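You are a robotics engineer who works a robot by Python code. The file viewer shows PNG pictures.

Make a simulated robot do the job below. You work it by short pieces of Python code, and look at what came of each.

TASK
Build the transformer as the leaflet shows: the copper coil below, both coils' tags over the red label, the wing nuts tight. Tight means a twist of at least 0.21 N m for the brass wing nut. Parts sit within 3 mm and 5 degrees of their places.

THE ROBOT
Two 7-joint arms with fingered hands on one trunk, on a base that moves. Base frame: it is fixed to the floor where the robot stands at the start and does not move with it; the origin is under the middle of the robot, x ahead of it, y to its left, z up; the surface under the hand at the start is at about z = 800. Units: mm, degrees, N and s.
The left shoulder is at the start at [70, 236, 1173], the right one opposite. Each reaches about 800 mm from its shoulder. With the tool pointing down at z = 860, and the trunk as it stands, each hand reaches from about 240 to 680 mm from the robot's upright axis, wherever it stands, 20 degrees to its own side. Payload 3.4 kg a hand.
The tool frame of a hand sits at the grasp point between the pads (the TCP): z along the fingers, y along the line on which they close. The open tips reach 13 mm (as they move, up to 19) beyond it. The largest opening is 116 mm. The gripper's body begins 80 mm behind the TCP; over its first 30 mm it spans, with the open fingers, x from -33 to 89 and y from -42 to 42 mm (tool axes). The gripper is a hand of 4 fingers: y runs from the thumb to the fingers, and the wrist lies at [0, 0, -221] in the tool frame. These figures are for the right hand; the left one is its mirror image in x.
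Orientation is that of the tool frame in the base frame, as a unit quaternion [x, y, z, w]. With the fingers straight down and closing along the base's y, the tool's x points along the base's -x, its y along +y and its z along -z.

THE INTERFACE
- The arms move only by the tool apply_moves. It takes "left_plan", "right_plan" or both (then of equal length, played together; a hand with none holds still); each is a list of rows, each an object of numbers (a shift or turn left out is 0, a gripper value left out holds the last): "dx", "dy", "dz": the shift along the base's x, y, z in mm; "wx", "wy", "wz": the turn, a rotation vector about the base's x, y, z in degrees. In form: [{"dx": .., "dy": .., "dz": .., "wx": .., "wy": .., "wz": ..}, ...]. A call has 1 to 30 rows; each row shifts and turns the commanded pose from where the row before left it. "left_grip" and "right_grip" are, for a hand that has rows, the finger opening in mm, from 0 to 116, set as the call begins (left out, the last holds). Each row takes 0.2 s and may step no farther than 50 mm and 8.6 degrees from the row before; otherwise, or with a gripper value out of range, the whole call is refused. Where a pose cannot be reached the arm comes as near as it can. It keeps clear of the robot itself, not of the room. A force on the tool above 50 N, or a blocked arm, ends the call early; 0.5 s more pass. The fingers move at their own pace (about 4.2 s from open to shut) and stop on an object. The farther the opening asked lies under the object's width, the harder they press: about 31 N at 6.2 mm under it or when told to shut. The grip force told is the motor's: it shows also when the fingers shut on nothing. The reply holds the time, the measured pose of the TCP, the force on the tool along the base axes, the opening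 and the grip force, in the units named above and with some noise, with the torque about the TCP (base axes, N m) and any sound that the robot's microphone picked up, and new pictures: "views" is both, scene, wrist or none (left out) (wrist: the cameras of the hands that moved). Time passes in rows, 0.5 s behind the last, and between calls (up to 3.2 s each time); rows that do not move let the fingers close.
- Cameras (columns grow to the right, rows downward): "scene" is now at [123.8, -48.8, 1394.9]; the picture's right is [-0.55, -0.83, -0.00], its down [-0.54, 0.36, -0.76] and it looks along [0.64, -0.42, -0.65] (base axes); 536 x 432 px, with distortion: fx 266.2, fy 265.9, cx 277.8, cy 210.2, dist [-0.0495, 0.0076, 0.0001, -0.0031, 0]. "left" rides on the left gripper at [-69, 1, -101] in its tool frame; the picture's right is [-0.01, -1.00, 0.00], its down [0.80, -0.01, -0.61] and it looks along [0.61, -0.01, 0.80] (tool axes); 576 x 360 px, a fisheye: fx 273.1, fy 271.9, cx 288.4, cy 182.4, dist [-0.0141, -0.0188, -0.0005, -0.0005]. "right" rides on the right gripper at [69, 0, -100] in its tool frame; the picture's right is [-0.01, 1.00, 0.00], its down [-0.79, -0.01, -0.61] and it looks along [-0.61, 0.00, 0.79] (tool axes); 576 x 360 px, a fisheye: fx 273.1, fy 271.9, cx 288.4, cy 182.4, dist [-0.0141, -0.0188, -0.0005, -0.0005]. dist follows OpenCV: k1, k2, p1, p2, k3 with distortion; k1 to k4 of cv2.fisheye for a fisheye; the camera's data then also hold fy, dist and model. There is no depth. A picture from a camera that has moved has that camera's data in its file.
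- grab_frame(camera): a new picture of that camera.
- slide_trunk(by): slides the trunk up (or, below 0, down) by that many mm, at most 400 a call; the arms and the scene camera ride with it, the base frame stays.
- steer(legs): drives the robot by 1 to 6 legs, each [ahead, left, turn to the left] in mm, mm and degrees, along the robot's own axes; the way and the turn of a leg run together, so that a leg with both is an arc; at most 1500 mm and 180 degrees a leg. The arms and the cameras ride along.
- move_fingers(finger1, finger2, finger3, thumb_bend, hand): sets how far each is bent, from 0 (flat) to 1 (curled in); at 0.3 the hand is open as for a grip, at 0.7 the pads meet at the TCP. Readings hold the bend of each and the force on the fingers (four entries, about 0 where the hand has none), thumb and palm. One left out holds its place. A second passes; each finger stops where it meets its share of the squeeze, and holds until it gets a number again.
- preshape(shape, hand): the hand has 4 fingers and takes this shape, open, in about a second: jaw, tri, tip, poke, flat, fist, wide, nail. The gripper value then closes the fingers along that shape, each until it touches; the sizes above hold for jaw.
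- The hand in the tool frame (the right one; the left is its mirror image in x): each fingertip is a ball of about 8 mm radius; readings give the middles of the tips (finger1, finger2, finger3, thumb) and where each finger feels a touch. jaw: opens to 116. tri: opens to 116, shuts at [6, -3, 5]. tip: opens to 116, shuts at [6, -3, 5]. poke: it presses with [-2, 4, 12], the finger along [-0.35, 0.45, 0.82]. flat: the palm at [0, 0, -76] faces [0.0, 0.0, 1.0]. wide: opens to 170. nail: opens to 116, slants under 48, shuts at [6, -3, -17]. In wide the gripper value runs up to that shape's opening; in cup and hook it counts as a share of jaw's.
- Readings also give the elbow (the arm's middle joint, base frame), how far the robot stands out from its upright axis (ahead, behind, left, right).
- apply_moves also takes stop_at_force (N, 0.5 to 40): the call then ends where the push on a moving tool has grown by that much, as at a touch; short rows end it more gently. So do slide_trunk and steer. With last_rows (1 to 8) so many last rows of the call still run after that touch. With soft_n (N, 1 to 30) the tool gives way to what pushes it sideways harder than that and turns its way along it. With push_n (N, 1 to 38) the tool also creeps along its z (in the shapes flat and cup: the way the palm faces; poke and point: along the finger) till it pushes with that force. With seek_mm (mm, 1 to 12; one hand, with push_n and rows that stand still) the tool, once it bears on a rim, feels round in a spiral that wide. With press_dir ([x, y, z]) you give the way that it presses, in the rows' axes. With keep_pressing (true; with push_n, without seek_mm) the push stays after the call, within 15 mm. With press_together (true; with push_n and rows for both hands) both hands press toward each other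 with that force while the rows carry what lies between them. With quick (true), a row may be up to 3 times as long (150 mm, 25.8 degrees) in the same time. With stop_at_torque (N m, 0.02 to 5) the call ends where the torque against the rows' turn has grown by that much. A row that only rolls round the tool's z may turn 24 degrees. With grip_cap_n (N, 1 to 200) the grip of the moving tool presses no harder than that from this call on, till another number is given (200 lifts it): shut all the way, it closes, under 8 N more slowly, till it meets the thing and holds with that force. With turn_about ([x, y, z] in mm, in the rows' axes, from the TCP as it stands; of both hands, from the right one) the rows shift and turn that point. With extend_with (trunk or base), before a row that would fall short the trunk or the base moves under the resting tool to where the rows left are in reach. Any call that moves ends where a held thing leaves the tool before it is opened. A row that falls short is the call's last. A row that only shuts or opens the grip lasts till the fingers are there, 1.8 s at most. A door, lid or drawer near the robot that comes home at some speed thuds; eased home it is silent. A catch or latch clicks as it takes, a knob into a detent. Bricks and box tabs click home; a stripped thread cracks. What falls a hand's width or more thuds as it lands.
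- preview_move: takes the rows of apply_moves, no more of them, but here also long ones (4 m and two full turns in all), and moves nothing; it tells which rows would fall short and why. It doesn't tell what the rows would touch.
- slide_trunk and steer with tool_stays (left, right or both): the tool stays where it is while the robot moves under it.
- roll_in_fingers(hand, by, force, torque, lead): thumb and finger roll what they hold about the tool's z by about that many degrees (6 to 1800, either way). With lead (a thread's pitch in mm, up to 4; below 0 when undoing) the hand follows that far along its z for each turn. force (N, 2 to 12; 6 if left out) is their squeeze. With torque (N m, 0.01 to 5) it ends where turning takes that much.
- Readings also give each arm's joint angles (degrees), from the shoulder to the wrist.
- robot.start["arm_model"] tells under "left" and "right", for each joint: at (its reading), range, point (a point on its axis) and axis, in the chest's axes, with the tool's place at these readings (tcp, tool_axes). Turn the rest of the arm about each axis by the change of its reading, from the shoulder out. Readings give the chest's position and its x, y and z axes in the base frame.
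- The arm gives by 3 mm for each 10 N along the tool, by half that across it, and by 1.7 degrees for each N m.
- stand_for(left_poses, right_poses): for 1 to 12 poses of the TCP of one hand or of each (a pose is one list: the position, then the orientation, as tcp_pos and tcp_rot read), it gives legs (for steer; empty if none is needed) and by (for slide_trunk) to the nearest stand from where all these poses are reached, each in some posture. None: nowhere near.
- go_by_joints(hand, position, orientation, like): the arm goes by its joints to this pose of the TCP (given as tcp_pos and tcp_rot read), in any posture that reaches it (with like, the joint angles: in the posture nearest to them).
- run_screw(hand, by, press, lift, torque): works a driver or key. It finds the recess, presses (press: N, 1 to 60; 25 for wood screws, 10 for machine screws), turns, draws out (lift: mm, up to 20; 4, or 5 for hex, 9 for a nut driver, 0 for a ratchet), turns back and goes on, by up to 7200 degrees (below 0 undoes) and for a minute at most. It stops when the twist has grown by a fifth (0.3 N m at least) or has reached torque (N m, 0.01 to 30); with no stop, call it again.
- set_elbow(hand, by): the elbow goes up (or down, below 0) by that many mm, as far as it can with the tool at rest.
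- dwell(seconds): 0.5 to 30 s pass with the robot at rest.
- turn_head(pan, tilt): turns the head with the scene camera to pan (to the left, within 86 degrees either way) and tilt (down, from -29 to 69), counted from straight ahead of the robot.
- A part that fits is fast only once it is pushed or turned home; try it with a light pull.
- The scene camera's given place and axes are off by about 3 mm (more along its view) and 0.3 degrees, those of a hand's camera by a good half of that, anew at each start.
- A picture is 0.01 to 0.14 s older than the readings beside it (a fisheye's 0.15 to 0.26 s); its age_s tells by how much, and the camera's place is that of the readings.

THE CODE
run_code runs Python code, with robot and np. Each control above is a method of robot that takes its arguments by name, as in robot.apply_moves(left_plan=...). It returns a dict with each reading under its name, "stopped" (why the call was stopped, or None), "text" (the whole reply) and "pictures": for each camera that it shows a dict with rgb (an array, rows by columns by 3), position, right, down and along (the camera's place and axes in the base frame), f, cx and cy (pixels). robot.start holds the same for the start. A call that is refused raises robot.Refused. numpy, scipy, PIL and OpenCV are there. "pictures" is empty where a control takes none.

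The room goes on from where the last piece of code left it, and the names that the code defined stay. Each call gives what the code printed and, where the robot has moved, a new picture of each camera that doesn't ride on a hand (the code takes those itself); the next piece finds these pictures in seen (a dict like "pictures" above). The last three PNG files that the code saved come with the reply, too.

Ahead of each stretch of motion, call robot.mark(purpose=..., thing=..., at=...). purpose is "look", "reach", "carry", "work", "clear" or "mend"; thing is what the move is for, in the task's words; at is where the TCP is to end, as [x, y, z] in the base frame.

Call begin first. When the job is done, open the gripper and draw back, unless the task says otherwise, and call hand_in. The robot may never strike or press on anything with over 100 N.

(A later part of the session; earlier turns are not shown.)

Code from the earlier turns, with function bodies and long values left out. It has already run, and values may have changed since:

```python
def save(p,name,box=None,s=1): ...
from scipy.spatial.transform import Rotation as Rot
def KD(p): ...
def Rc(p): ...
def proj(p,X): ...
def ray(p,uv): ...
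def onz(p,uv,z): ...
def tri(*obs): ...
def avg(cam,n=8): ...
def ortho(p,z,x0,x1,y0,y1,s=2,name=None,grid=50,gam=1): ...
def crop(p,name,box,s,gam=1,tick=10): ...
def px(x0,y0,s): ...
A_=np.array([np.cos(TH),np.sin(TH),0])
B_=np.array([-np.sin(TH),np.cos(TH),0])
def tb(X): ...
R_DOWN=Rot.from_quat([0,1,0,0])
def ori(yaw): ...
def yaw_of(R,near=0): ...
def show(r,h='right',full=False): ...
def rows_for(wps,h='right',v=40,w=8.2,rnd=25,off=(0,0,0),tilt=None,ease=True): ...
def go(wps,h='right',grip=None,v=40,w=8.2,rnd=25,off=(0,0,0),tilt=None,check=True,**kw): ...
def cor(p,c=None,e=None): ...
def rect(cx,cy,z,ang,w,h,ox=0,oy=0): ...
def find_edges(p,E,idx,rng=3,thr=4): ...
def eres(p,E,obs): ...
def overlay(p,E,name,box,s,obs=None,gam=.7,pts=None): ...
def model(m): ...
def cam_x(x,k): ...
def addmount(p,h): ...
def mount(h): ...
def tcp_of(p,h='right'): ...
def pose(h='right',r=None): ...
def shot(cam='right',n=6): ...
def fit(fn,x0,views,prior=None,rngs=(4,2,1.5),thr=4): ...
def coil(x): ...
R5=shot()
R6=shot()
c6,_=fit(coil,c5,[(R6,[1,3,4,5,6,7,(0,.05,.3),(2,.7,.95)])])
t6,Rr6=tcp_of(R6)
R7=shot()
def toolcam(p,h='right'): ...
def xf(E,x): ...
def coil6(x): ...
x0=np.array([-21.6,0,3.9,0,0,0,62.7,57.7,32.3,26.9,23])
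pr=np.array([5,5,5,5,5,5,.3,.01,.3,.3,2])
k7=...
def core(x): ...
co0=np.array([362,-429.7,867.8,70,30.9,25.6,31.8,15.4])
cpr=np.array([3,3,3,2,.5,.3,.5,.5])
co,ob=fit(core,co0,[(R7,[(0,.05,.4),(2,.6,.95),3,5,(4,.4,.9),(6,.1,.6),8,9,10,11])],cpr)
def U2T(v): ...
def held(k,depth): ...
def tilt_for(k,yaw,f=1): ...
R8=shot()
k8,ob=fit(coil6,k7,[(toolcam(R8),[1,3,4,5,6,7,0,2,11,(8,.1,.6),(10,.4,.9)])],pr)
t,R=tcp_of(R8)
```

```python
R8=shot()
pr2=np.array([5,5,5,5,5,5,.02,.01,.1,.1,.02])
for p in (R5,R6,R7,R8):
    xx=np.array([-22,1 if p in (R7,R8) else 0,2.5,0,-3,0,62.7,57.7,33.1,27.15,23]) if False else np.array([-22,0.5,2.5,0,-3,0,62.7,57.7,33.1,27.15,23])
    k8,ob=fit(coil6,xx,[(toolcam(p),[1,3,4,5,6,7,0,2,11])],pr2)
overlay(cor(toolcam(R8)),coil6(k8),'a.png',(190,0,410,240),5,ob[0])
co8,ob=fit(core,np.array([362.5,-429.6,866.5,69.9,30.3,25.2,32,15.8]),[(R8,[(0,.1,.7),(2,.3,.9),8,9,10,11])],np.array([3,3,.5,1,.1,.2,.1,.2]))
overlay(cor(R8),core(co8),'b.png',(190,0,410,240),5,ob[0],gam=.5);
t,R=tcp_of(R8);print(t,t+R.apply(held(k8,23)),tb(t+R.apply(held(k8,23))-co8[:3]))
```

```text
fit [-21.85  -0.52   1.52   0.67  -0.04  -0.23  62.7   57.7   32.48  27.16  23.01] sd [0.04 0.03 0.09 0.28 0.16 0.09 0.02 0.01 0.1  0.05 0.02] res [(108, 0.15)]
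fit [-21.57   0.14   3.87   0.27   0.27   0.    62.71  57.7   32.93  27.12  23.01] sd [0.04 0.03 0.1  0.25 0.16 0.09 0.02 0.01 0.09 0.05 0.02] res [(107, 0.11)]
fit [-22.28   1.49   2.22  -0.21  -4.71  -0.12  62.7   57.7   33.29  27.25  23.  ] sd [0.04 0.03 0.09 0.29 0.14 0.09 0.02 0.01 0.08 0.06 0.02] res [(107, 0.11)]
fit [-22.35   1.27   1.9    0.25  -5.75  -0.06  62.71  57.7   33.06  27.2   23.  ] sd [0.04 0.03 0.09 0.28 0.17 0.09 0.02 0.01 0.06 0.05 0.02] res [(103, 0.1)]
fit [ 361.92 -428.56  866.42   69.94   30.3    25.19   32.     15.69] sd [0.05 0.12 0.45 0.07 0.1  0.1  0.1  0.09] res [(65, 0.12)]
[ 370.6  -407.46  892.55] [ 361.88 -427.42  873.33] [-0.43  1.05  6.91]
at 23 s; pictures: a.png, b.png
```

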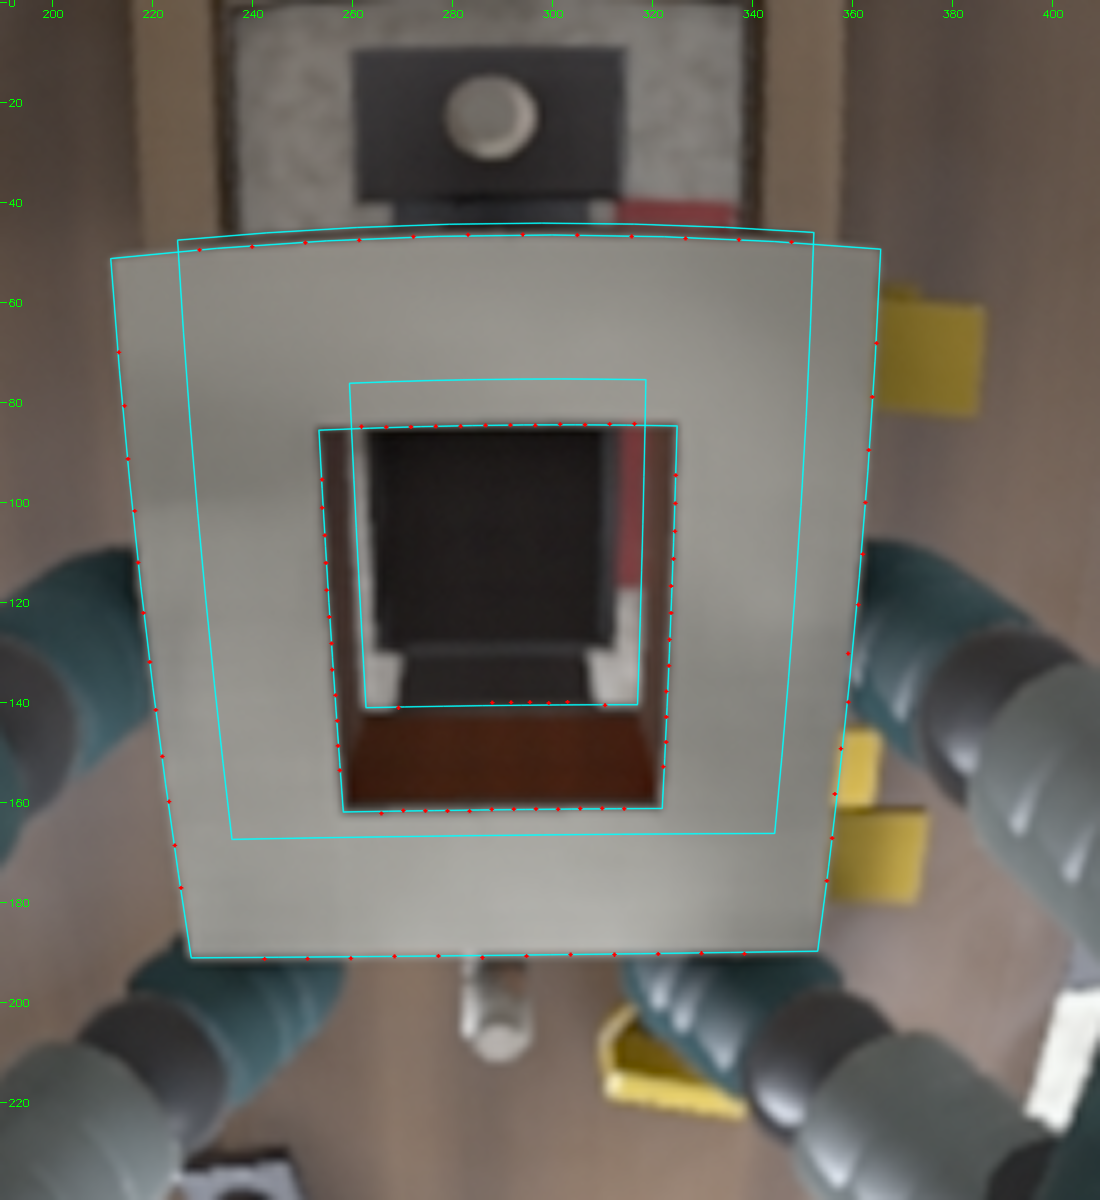

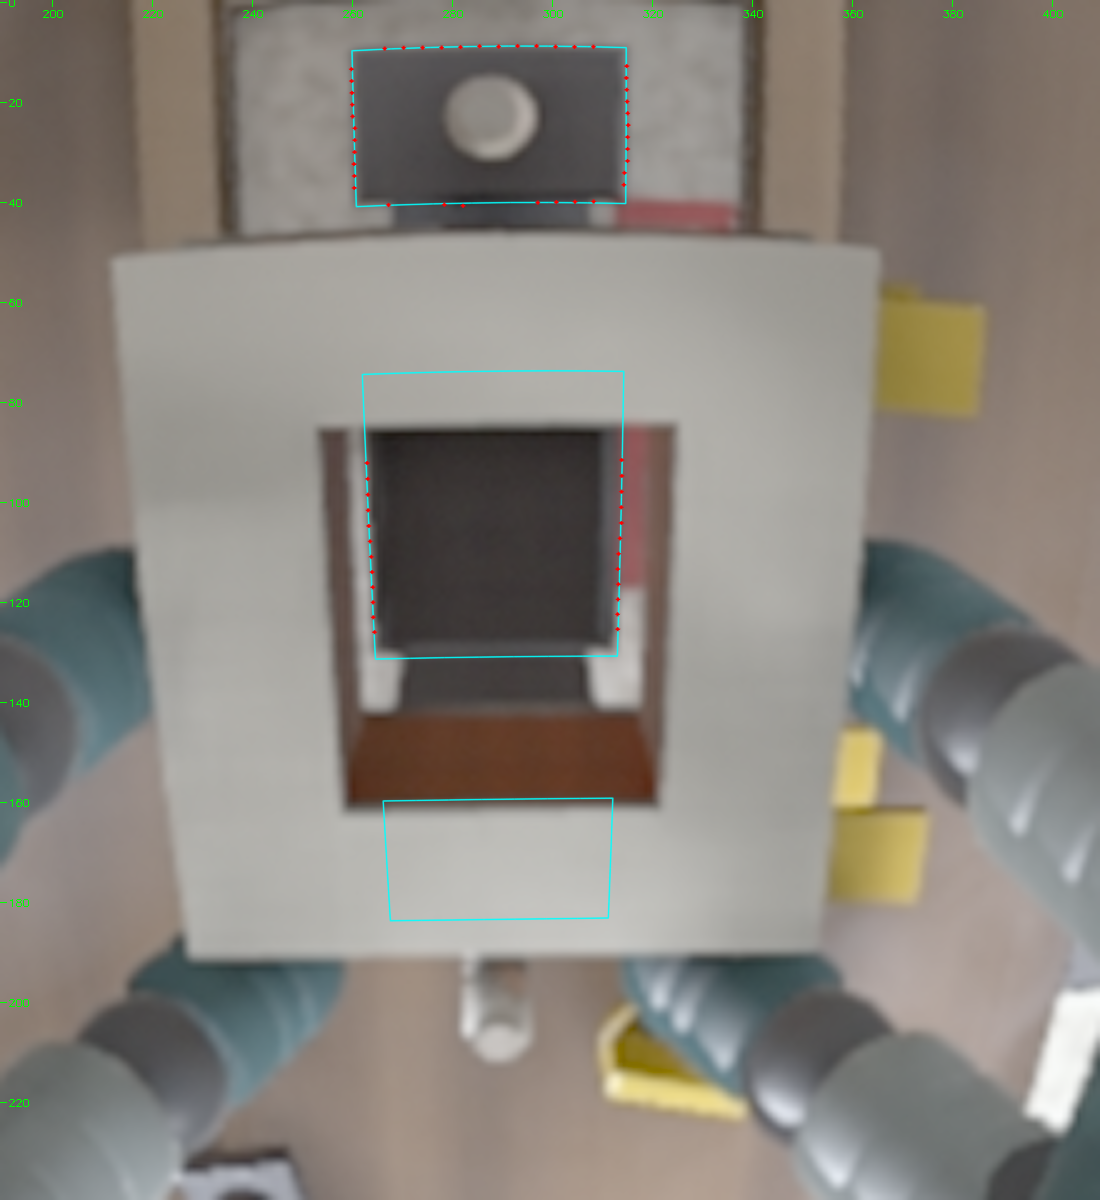

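```python
d=A_*.43-B_*1.15
r=robot.apply_moves(right_plan=[dict(dx=d[0],dy=d[1],dz=-2),dict(dz=-3),dict(dz=-3),dict(dz=-3)],stop_at_force=3);show(r)
if not r['stopped']:
    show(robot.move_fingers(hand='right',finger2=.5,finger3=.5))
R9=shot()
k9,ob=fit(coil6,k8,[(toolcam(R9),[1,3,4,5,6,7,0,2])],pr2)
crop(R9,'a.png',(0,0,576,360),2,gam=.7,tick=50);
```

```text
t 24.8 stop None pos [ 371.48 -409.47  880.75] yaw 70.2 z [-0.0305, -0.0761, -0.9966] F [-0.6, 0.0, -2.3] T [0.04, -0.04, -0.01] w 44.2 g 6.0
  tips [[18.8, 34.7, 5.0], [-19.4, 20.5, 2.8], [-18.6, -21.0, 2.6], [18.8, -33.1, 5.0]] ff [7.2, 0.0, 0.0, 0.0, 7.2, 0.0] bend [0.51, 0.63, 0.62, 0.53] q [24.8, 88.8, -37.2, 117.5, -100.0, 83.1, 49.1]
   {'right_touch': [[18.8, 30.1, 4.6], None, None, [19.3, -26.6, 4.6]], "right joints allow a turn about the tool's z of": [120.0, -220.0]}
t 25.8 stop None pos [ 371.43 -409.4   880.95] yaw 70.2 z [-0.03, -0.0764, -0.9966] F [-0.9, -0.6, -2.9] T [0.08, -0.06, -0.01] w 52.9 g 8.0
  tips [[18.8, 34.7, 5.0], [-19.4, 37.1, 5.6], [-19.3, -36.6, 4.8], [18.8, -33.1, 5.0]] ff [7.7, 0.0, 0.1, 0.1, 7.8, 0.0] bend [0.51, 0.5, 0.5, 0.54] q [24.8, 88.9, -37.2, 117.5, -100.0, 83.1, 49.1]
   {'left_mean force': [-0.09, 0.04, -0.32], 'right_mean force': [-0.03, 0.08, -2.6], 'right_touch': [[18.7, 29.5, 5.2], None, None, [18.7, -27.3, 5.0]]}
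fit [-22.6    1.28   1.48   0.32  -8.03  -0.14  62.71  57.7   33.11  27.21  23.  ] sd [0.04 0.03 0.09 0.28 0.2  0.09 0.02 0.01 0.06 0.05 0.02] res [(96, 0.11)]
at 26 s; pictures: scene, a.png
```

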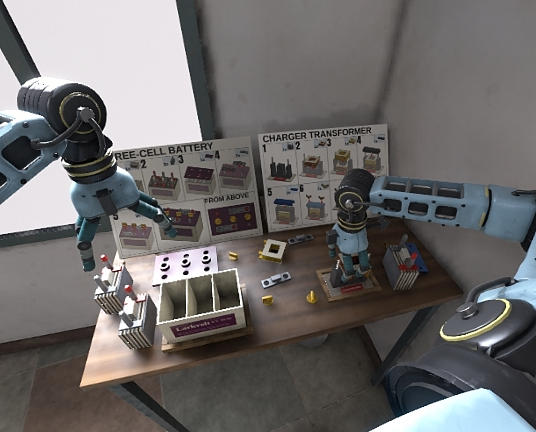

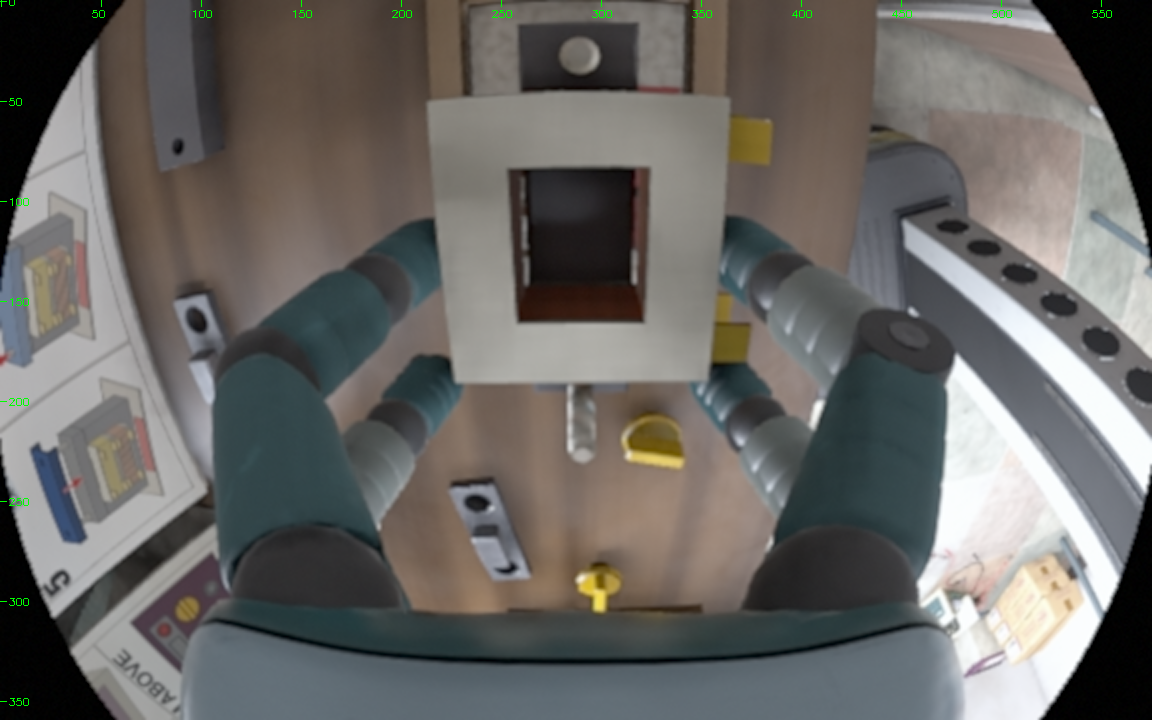

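```python
r=robot.apply_moves(right_plan=[dict(dz=-5)]*7+[dict(dz=-3)]*2+[dict(dz=-2)]*4,stop_at_force=6);show(r)
R10=shot()
k10,ob=fit(coil6,k8,[(toolcam(R10),[4,5,6,7,0,2,3,(1,.05,.2),(1,.8,.95)])],pr2)
t,R=tcp_of(R10);print(t+R.apply(held(k10,0)))
crop(R10,'a.png',(0,0,576,360),2,gam=.7,tick=50);
```

```text
t 29.2 stop stopped in row 13 (right hand): the force on the tool changed by as much as was asked; the commanded pose now lies on the row's line, as far along as the tool got pos [ 370.67 -409.93  835.6 ] yaw 70.1 z [-0.0303, -0.08, -0.9963] F [-0.3, 2.0, -0.4] T [0.01, 0.02, -0.02] w 53.2 g 8.5
  tips [[18.8, 34.7, 5.0], [-19.4, 37.1, 5.6], [-19.3, -36.6, 4.8], [18.8, -33.1, 5.0]] ff [8.9, 0.1, 0.0, 0.1, 7.9, 0.0] bend [0.51, 0.5, 0.5, 0.54] q [21.5, 84.9, -40.1, 114.6, -105.7, 79.0, 49.6]
   {'right_touch': [[18.9, 30.2, 4.6], None, None, [18.7, -26.4, 4.7]], "right joints allow a turn about the tool's z of": [120.0, -220.0], 'stopped in row 13 (right hand)': "the force on the tool changed by as much as was asked; the commanded pose now lies on the row's line, as far along as the tool got"}
fit [-23.14   1.21   3.1    0.67  -9.6   -0.28  62.72  57.69  31.78  27.36  23.  ] sd [0.04 0.13 0.15 0.81 0.34 0.11 0.03 0.01 0.2  0.25 0.02] res [(54, 0.3)]
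[ 361.79 -430.91  840.72]
at 29 s; pictures: scene, a.png
```

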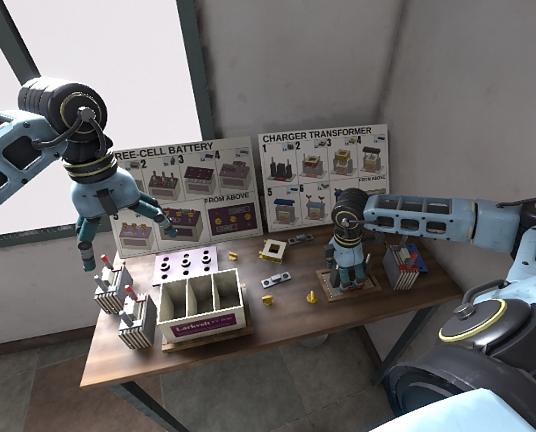

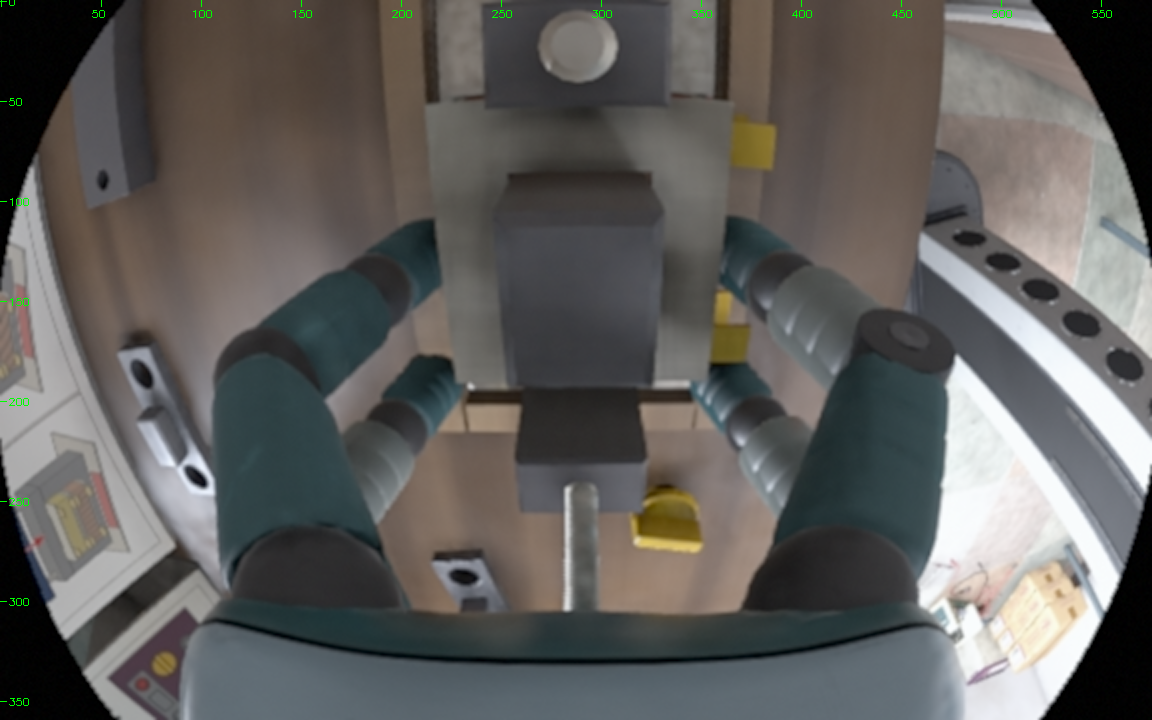

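```python
robot.mark(purpose='clear',thing='copper coil',at=[370.5,-410,836])
show(robot.apply_moves(right_plan=[{}],right_grip=76))
robot.mark(purpose='reach',thing='yellow coil',at=[538.6,-303.4,817])
t,R=pose();p=t+R.apply([19,0,0])
r=go([(p[0],p[1],935,70),(500,-350,925,115),(551.2,-317.6,880,131.5),(551.2,-317.6,852,131.5)],off=(19,0,0),v=38,rnd=22)
R11=shot()
c11,_=fit(coil,[551,-317.7,821,-48.6],[(R11,range(8))])
crop(R11,'a.png',(0,0,576,360),2,gam=.7,tick=50);
```

```text
t 30.3 stop None pos [ 369.13 -410.55  835.99] yaw 70.2 z [-0.0309, -0.079, -0.9964] F [0.0, 0.7, -0.2] T [0.01, 0.0, 0.0] w 75.6 g 0.1
  tips [[19.1, 46.3, 5.4], [-19.1, 45.0, 5.3], [-19.3, -44.8, 4.8], [19.2, -45.9, 5.0]] ff [0.0, 0.0, 0.0, 0.0, 0.1, 0.0] bend [0.44, 0.44, 0.44, 0.44] q [21.4, 84.9, -40.2, 114.6, -105.8, 78.8, 49.5]
   {'left_mean force': [0.08, -0.13, 0.07], 'right_mean force': [0.09, 0.55, -0.08], "right joints allow a turn about the tool's z of": [120.0, -220.0]}
t 33.3 stop None pos [ 538.98 -303.6   853.5 ] yaw 131.2 z [-0.0047, 0.0078, -1.0] F [0.4, 0.7, 0.3] T [-0.01, 0.01, -0.01] w 75.5 g 0.1
  tips [[19.1, 46.3, 5.4], [-19.1, 45.0, 5.3], [-18.8, -46.1, 4.8], [19.6, -45.8, 4.1]] ff [0.0, 0.0, 0.0, 0.1, 0.0, 0.0] bend [0.44, 0.44, 0.44, 0.44] q [52.2, 42.7, -49.1, 78.6, -118.6, 96.2, -16.8]
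   {"right joints allow a turn about the tool's z of": [210.0, -160.0]}
fit [ 549.77 -318.9   821.5   -48.75] sd [0.04 0.05 0.12 0.1 ] res [(96, 0.2)]
at 33 s; pictures: scene, a.png
```

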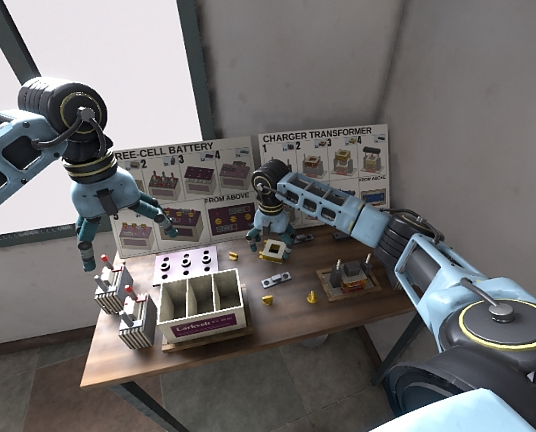

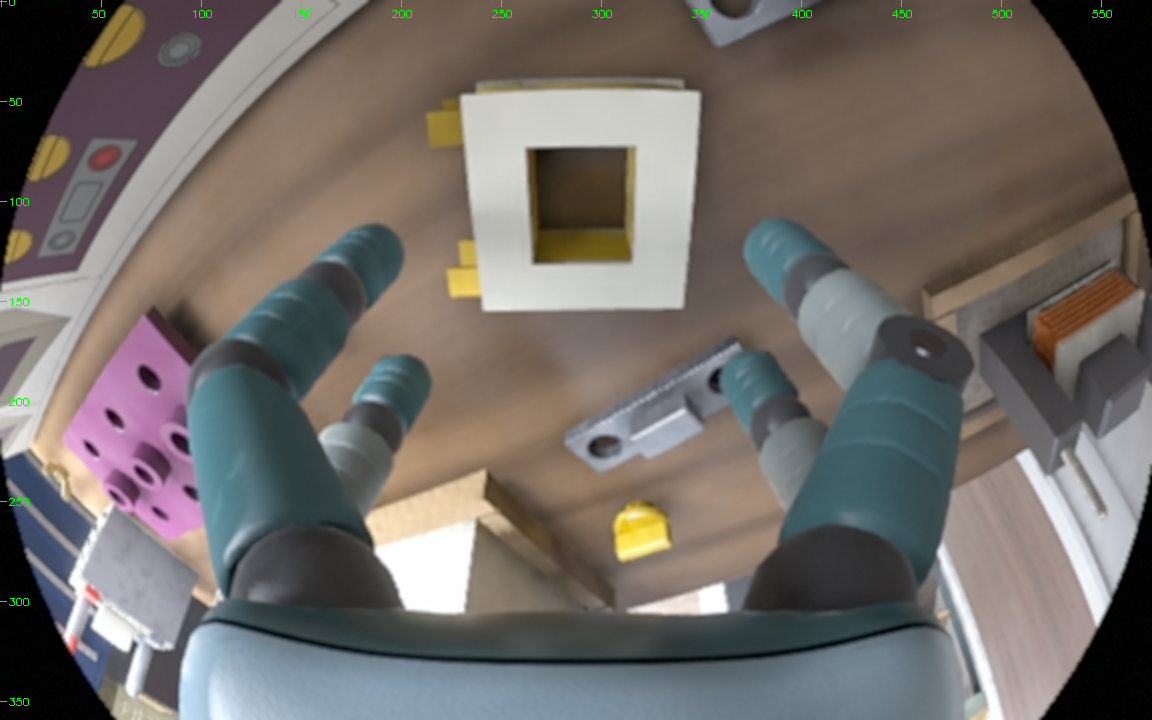

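```python
r=go([(c11[0],c11[1],817.5,180+c11[3])],off=(19,0,0),v=9,grip=72,stop_at_force=5)
R12=shot()
c12,_=fit(coil,c11,[(R12,range(8))])
t,R=tcp_of(R12);e=R.inv().apply(c12[:3]-t);print(e)
if not r['stopped'] and abs(e[0]-19)<2 and abs(e[1])<2.5:
    show(robot.move_fingers(hand='right',finger1=.65,thumb_bend=.65))
R13=shot()
crop(R13,'a.png',(0,0,576,360),2,gam=.7,tick=50);
```

```text
t 35.3 stop None pos [ 538.45 -304.09  816.43] yaw 131.2 z [0.0039, 0.0053, -1.0] F [-0.2, -0.8, 0.7] T [0.02, 0.0, 0.01] w 72.4 g 0.1
  tips [[19.1, 44.6, 4.8], [-19.4, 44.8, 5.1], [-18.8, -44.0, 4.3], [18.8, -44.3, 5.2]] ff [0.0, 0.1, 0.1, 0.0, 0.0, 0.0] bend [0.45, 0.45, 0.45, 0.45] q [49.2, 42.3, -50.6, 77.0, -120.2, 91.2, -17.2]
   {"right joints allow a turn about the tool's z of": [210.0, -160.0]}
fit [ 550.99 -318.8   821.4   -48.73] sd [0.04 0.04 0.07 0.09] res [(96, 0.25)]
[19.29  0.19 -4.99]
t 36.4 stop None pos [ 537.57 -303.72  816.34] yaw 131.1 z [0.006, 0.0033, -1.0] F [0.5, 1.0, 4.1] T [-0.03, -0.04, 0.01] w 52.1 g 13.9
  tips [[19.2, 42.4, 5.2], [-19.4, 44.8, 5.1], [-18.8, -44.0, 4.3], [19.2, -23.6, 7.2]] ff [13.4, 0.0, 0.0, 0.0, 14.2, 0.0] bend [0.46, 0.45, 0.45, 0.62] q [49.3, 42.2, -50.6, 76.9, -120.2, 91.2, -17.3]
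   {'left_mean force': [-0.05, 0.0, 0.24], 'right_mean force': [0.78, 0.48, 2.03], 'right_touch': [[19.2, 37.7, 5.9], None, None, [19.0, -19.2, 6.9]]}
at 36 s; pictures: scene, a.png
```

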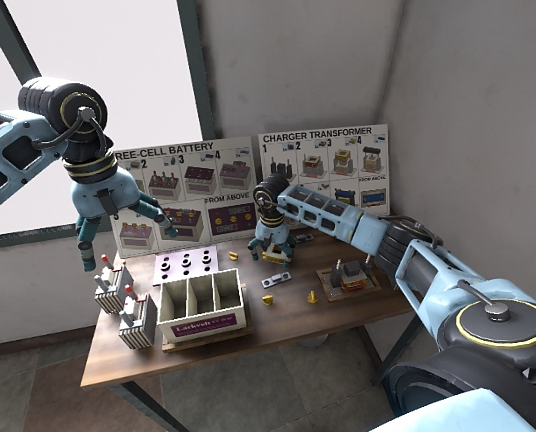

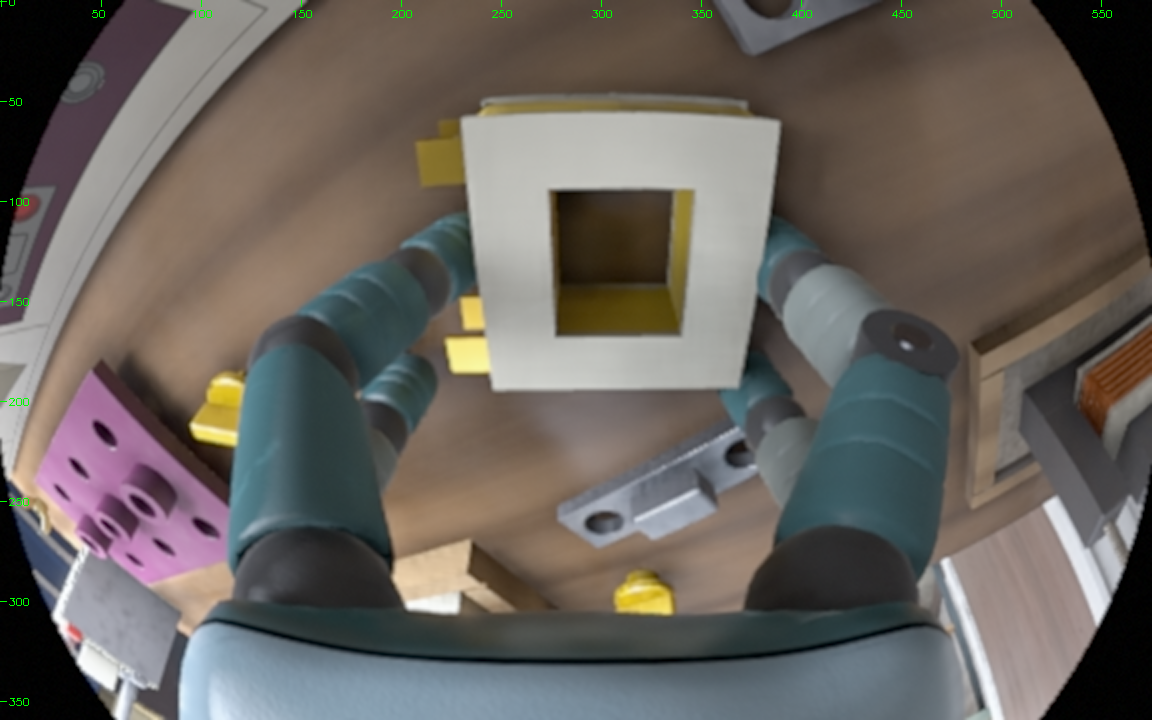

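```python
KC=np.array([-19,9,5,0,0,0,62.7,57.7,33.1,27.15,23])
k13,_=fit(coil6,KC,[(toolcam(R13),[1,3,4,5,6,7,0,2,11])],pr2)
robot.mark(purpose='carry',thing='yellow coil',at=[347,-444,860])
o=held(k13,23);t,R=pose();p=t+R.apply(o)
r=go([(p[0],p[1],850,131.2),(490,-355,912,175),(362.3,-429.3,910,250)],off=o,v=35)
R14=shot()
k14,_=fit(coil6,k13,[(toolcam(R14),[1,3,4,5,6,7,0,2,11])],pr2,rngs=(8,4,2,1.5))
crop(R14,'a.png',(0,0,576,360),2,gam=.7,tick=50);
```

```text
fit [-19.63   9.46   4.62   0.87   0.35   0.33  62.7   57.7   33.19  27.12  23.01] sd [0.04 0.03 0.09 0.24 0.14 0.09 0.02 0.01 0.07 0.05 0.02] res [(104, 0.12)]
t 40.4 stop None pos [ 348.45 -444.98  927.15] yaw 250.2 z [0.0072, 0.0026, -1.0] F [-0.1, 0.0, -2.7] T [-0.07, 0.06, 0.01] w 52.1 g 13.5
  tips [[19.2, 42.4, 5.2], [-19.4, 44.8, 5.1], [-18.8, -44.0, 4.3], [19.2, -23.6, 7.2]] ff [13.2, 0.0, 0.0, 0.1, 13.4, 0.0] bend [0.46, 0.45, 0.45, 0.62] q [39.4, 104.6, -50.2, 118.8, -84.7, 75.4, -142.5]
   {'right_touch': [[18.3, 38.2, 7.2], None, None, [18.6, -18.9, 7.2]], "right joints allow a turn about the tool's z of": [310.0, -30.0]}
fit [-19.97   9.42   4.03   0.54  -0.55   0.16  62.72  57.69  32.88  27.21  23.01] sd [0.04 0.03 0.09 0.24 0.13 0.09 0.03 0.01 0.08 0.06 0.02] res [(107, 0.16)]
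at 40 s; pictures: scene, a.png
```

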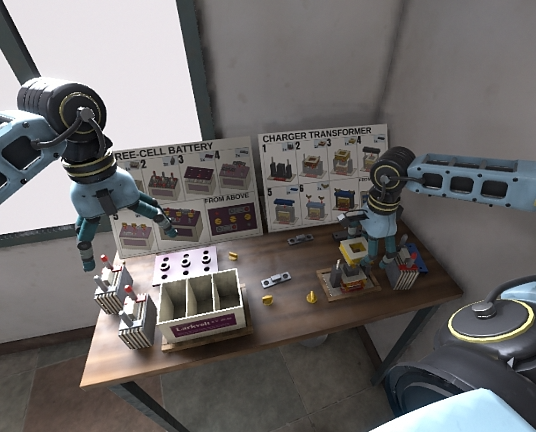

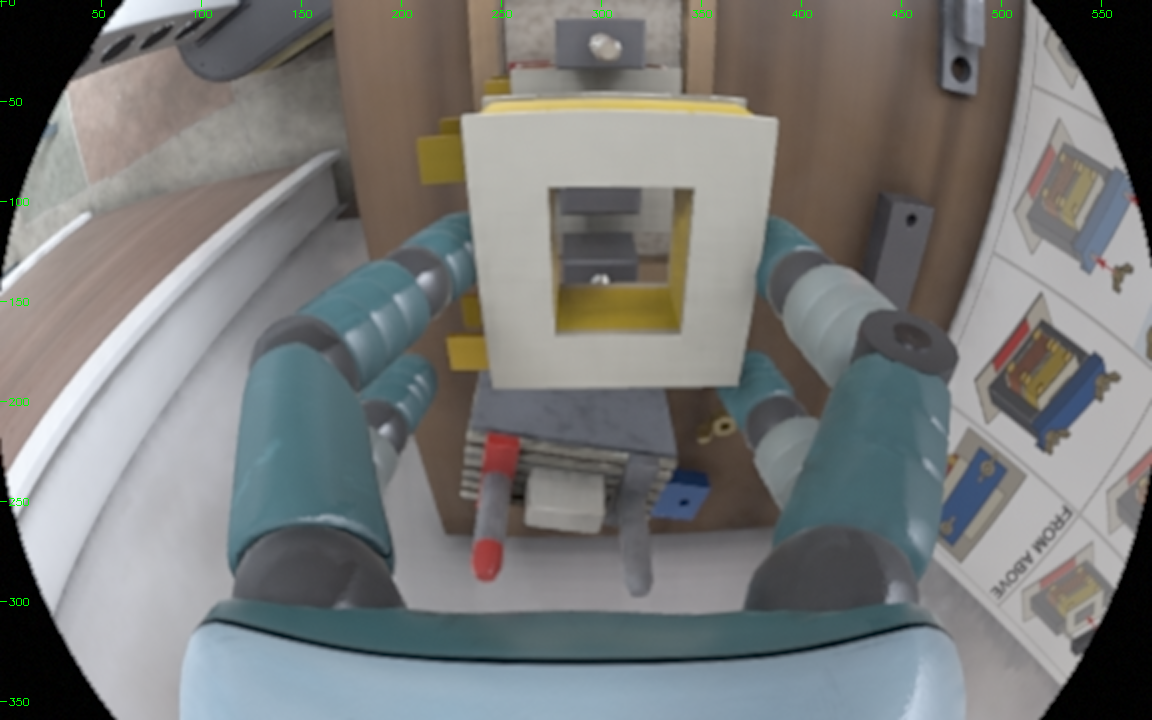

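```python
CO=np.array([362.3,-429.3,866.4,69.9,30.3,25.2,32,15.8]);cpr2=np.array([3,3,.7,1,.1,.2,.1,.2])
co14,ob=fit(core,CO,[(R14,[1,4,5,6,7,11,(8,.1,.6),(10,.4,.9)])],cpr2)
r=go([(co14[0],co14[1],872,180+co14[3]-k14[5])],off=held(k14,23),v=14)
R15=shot()
k15,_=fit(coil6,k14,[(toolcam(R15),[1,3,4,5,6,7,0,2,11])],pr2)
co15,ob=fit(core,CO,[(R15,[1,(0,.4,.9),(2,.1,.6),4,6,7])],cpr2)
overlay(cor(R15),core(co15),'b.png',(190,0,410,240),5,ob[0],gam=.6);
t,R=tcp_of(R15);print(t,t+R.apply(held(k15,23)),tb(t+R.apply(held(k15,23))-co15[:3]))
```

```text
fit [ 361.79 -427.9   866.9    67.87   30.28   25.11   32.6    14.85] sd [0.09 0.22 0.7  0.1  0.1  0.13 0.15 0.15] res [(65, 0.21)]
t 41.6 stop None pos [ 344.14 -443.43  891.87] yaw 247.8 z [-0.0053, 0.0012, -1.0] F [1.0, -1.0, -2.4] T [-0.01, 0.04, 0.02] w 52.1 g 13.4
  tips [[19.2, 42.4, 5.2], [-19.4, 44.8, 5.1], [-18.8, -44.0, 4.3], [19.2, -23.6, 7.2]] ff [13.2, 0.0, 0.0, 0.1, 13.3, 0.0] bend [0.46, 0.45, 0.45, 0.62] q [36.4, 102.7, -53.4, 118.3, -88.4, 70.9, -138.8]
   {'right_touch': [[18.7, 37.4, 7.5], None, None, [19.7, -19.0, 6.3]], "right joints allow a turn about the tool's z of": [310.0, -30.0]}
fit [-19.91   9.42   4.05   0.6   -0.44   0.16  62.73  57.69  32.83  27.19  23.02] sd [0.04 0.03 0.09 0.23 0.12 0.09 0.02 0.01 0.07 0.06 0.02] res [(107, 0.11)]
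fit [ 362.43 -428.94  870.91   69.42   30.32   24.16   32.05   16.28] sd [0.19 0.8  1.55 0.1  0.1  0.32 0.12 0.8 ] res [(70, 0.29)]
[ 344.13 -443.43  891.86] [ 360.45 -428.79  872.85] [-1.9  -0.55  1.94]
at 42 s; pictures: scene, b.png
```

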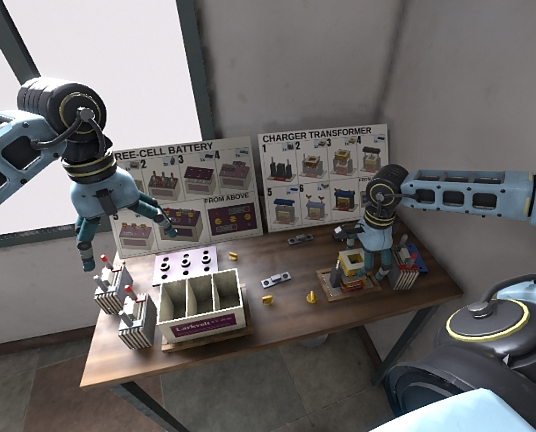

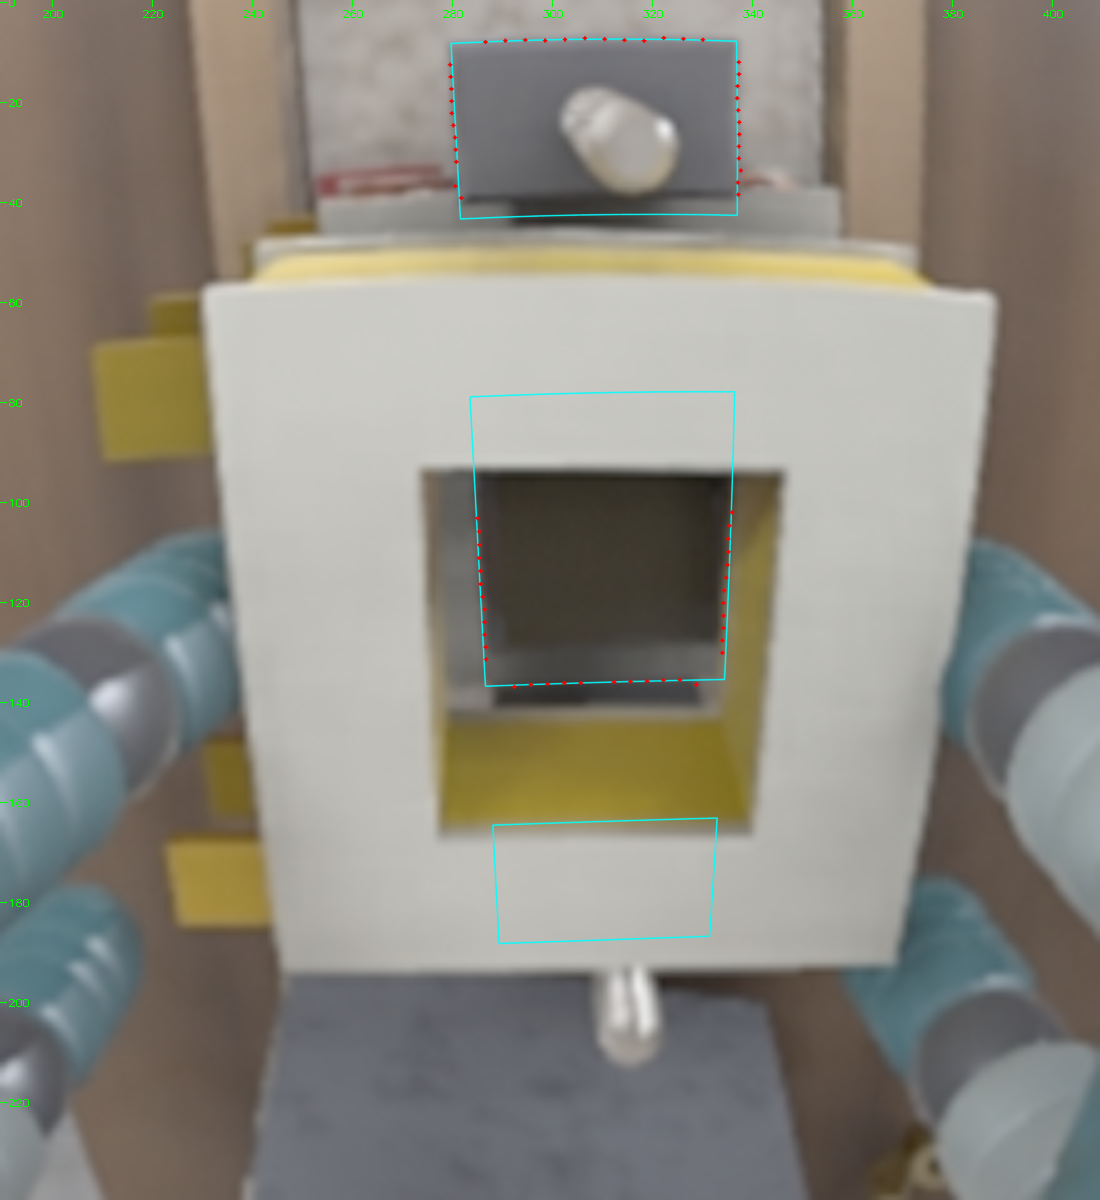

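```python
co15,ob=fit(core,np.array([362,-428.5,867,68.5,30.3,25.2,32.4,15.1]),[(R15,[1,(0,.4,.9),4,5,6,7])],np.array([3,3,2,2,.1,.2,.2,.3]))
overlay(cor(R15),core(co15),'b.png',(240,0,380,160),7,ob[0],gam=.7);
overlay(cor(R14),core(co14),'a.png',(230,0,370,160),7,None,gam=.7);
t,R=tcp_of(R15);print(t,t+R.apply(held(k15,23)),tb(t+R.apply(held(k15,23))-co15[:3]))
```

```text
fit [ 363.05 -427.56  873.75   69.86   30.32   23.92   32.98   13.87] sd [0.28 1.23 2.38 0.08 0.1  0.48 0.96 0.29] res [(65, 0.11)]
[ 344.13 -443.43  891.86] [ 360.45 -428.79  872.85] [-2.02 -2.06 -0.9 ]
at 42 s; pictures: b.png, a.png
```

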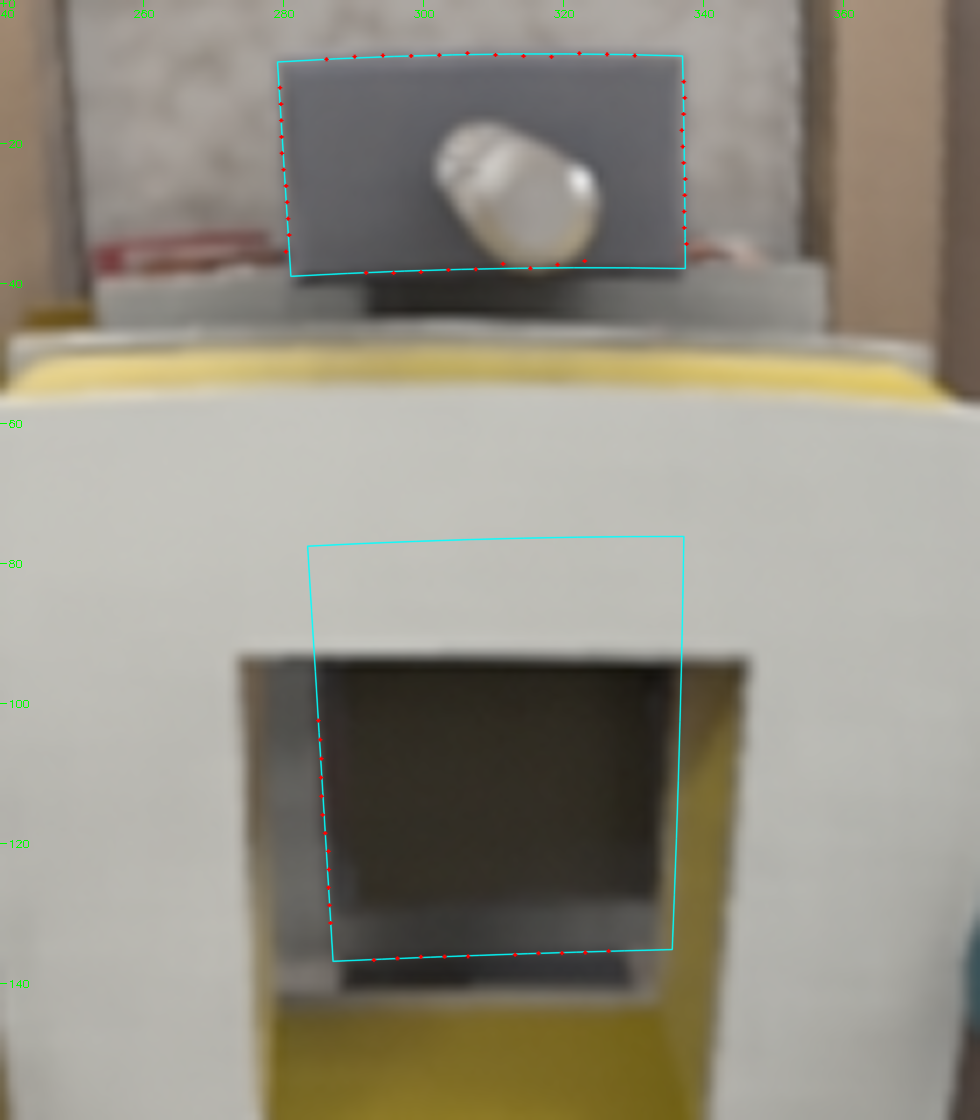

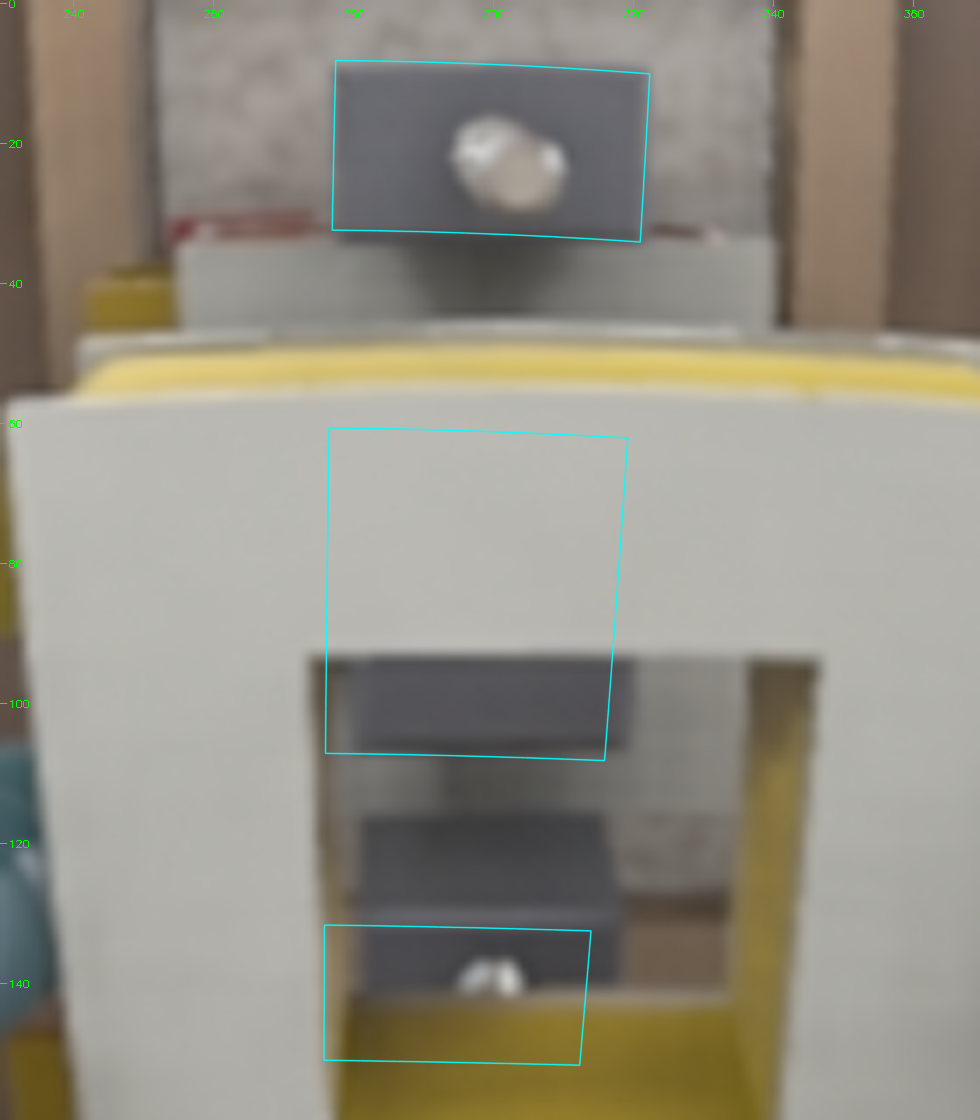

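```python
for uv in [(308,7.6),(308,39.3),(310,128.4),(310,135.3),(280,22),(337.2,22),(285.8,118)]:
    print(uv,tb(onz(cor(R15),uv,866.4)-CO[:3]))
print(tb(onz(cor(R15),(310,135.3),841.5)-CO[:3]))
for uv in [(299,8.5),(299,33.5),(299,106),(299,129.5),(277.5,20),(322,20),(280,100),(319.7,100)]:
    print(uv,tb(onz(cor(R14),uv,866.4)-CO[:3]))
print('coil',tb(t+R.apply(held(k15,23))-CO[:3]))
```

```text
(308, 7.6) [ 0.45 48.52  0.  ]
(308, 39.3) [-0.06 33.29  0.  ]
(310, 128.4) [ -0.05 -12.78   0.  ]
(310, 135.3) [ -0.09 -16.81   0.  ]
(280, 22) [-12.11  42.11   0.  ]
(337.2, 22) [13.26 41.66  0.  ]
(285.8, 118) [-12.12  -6.35   0.  ]
[  1.48 -29.84 -24.9 ]
(299, 8.5) [ 0.13 48.65  0.  ]
(299, 33.5) [ 0.15 33.27  0.  ]
(299, 106) [  0.46 -13.2    0.  ]
(299, 129.5) [  0.64 -29.91   0.  ]
(277.5, 20) [-11.97  41.65   0.  ]
(322, 20) [13.19 41.93  0.  ]
(280, 100) [-11.4  -9.    0. ]
(319.7, 100) [13.38 -9.03  0.  ]
coil [-1.91 -0.16  6.45]
at 42 s; pictures: none, as the robot has not moved
```

```python
g=CO[:3]+A_*.55+B_*1.3
r=go([(g[0],g[1],869.5,249.8),(g[0],g[1],839.5,249.8)],off=held(k15,23),v=3.5,w=2,rnd=1.5,stop_at_force=5)
R16=shot()
k16,_=fit(coil6,k15,[(toolcam(R16),[1,3,4,5,6,7,0,2])],pr2)
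t,R=tcp_of(R16);print(t+R.apply(held(k16,0)))
crop(R16,'a.png',(0,0,576,360),2,gam=.7,tick=50);
```

```text
t 44.7 stop stopped in row 11 (right hand): the force on the tool changed by as much as was asked; the commanded pose now lies on the row's line, as far along as the tool got pos [ 346.56 -443.4   859.72] yaw 249.6 z [-0.0009, -0.0001, -1.0] F [0.1, -0.1, -2.4] T [-0.02, 0.04, -0.04] w 52.1 g 13.4
  tips [[19.2, 42.4, 5.2], [-19.4, 44.8, 5.1], [-18.8, -44.0, 4.3], [19.2, -23.6, 7.2]] ff [13.4, 0.1, 0.0, 0.1, 13.8, 0.0] bend [0.46, 0.45, 0.45, 0.62] q [33.7, 99.3, -55.2, 116.1, -92.4, 67.6, -139.6]
   {'right_touch': [[19.2, 38.4, 6.0], None, None, [18.9, -19.1, 7.0]], "right joints allow a turn about the tool's z of": [310.0, -30.0], 'stopped in row 11 (right hand)': "the force on the tool changed by as much as was asked; the commanded pose now lies on the row's line, as far along as the tool got"}
fit [-19.51   9.58   3.91   0.37  -0.23   0.25  62.72  57.69  32.97  27.25  23.02] sd [0.05 0.03 0.09 0.22 0.15 0.08 0.02 0.01 0.07 0.06 0.02] res [(95, 0.1)]
[ 362.34 -428.41  863.66]
at 45 s; pictures: scene, a.png
```

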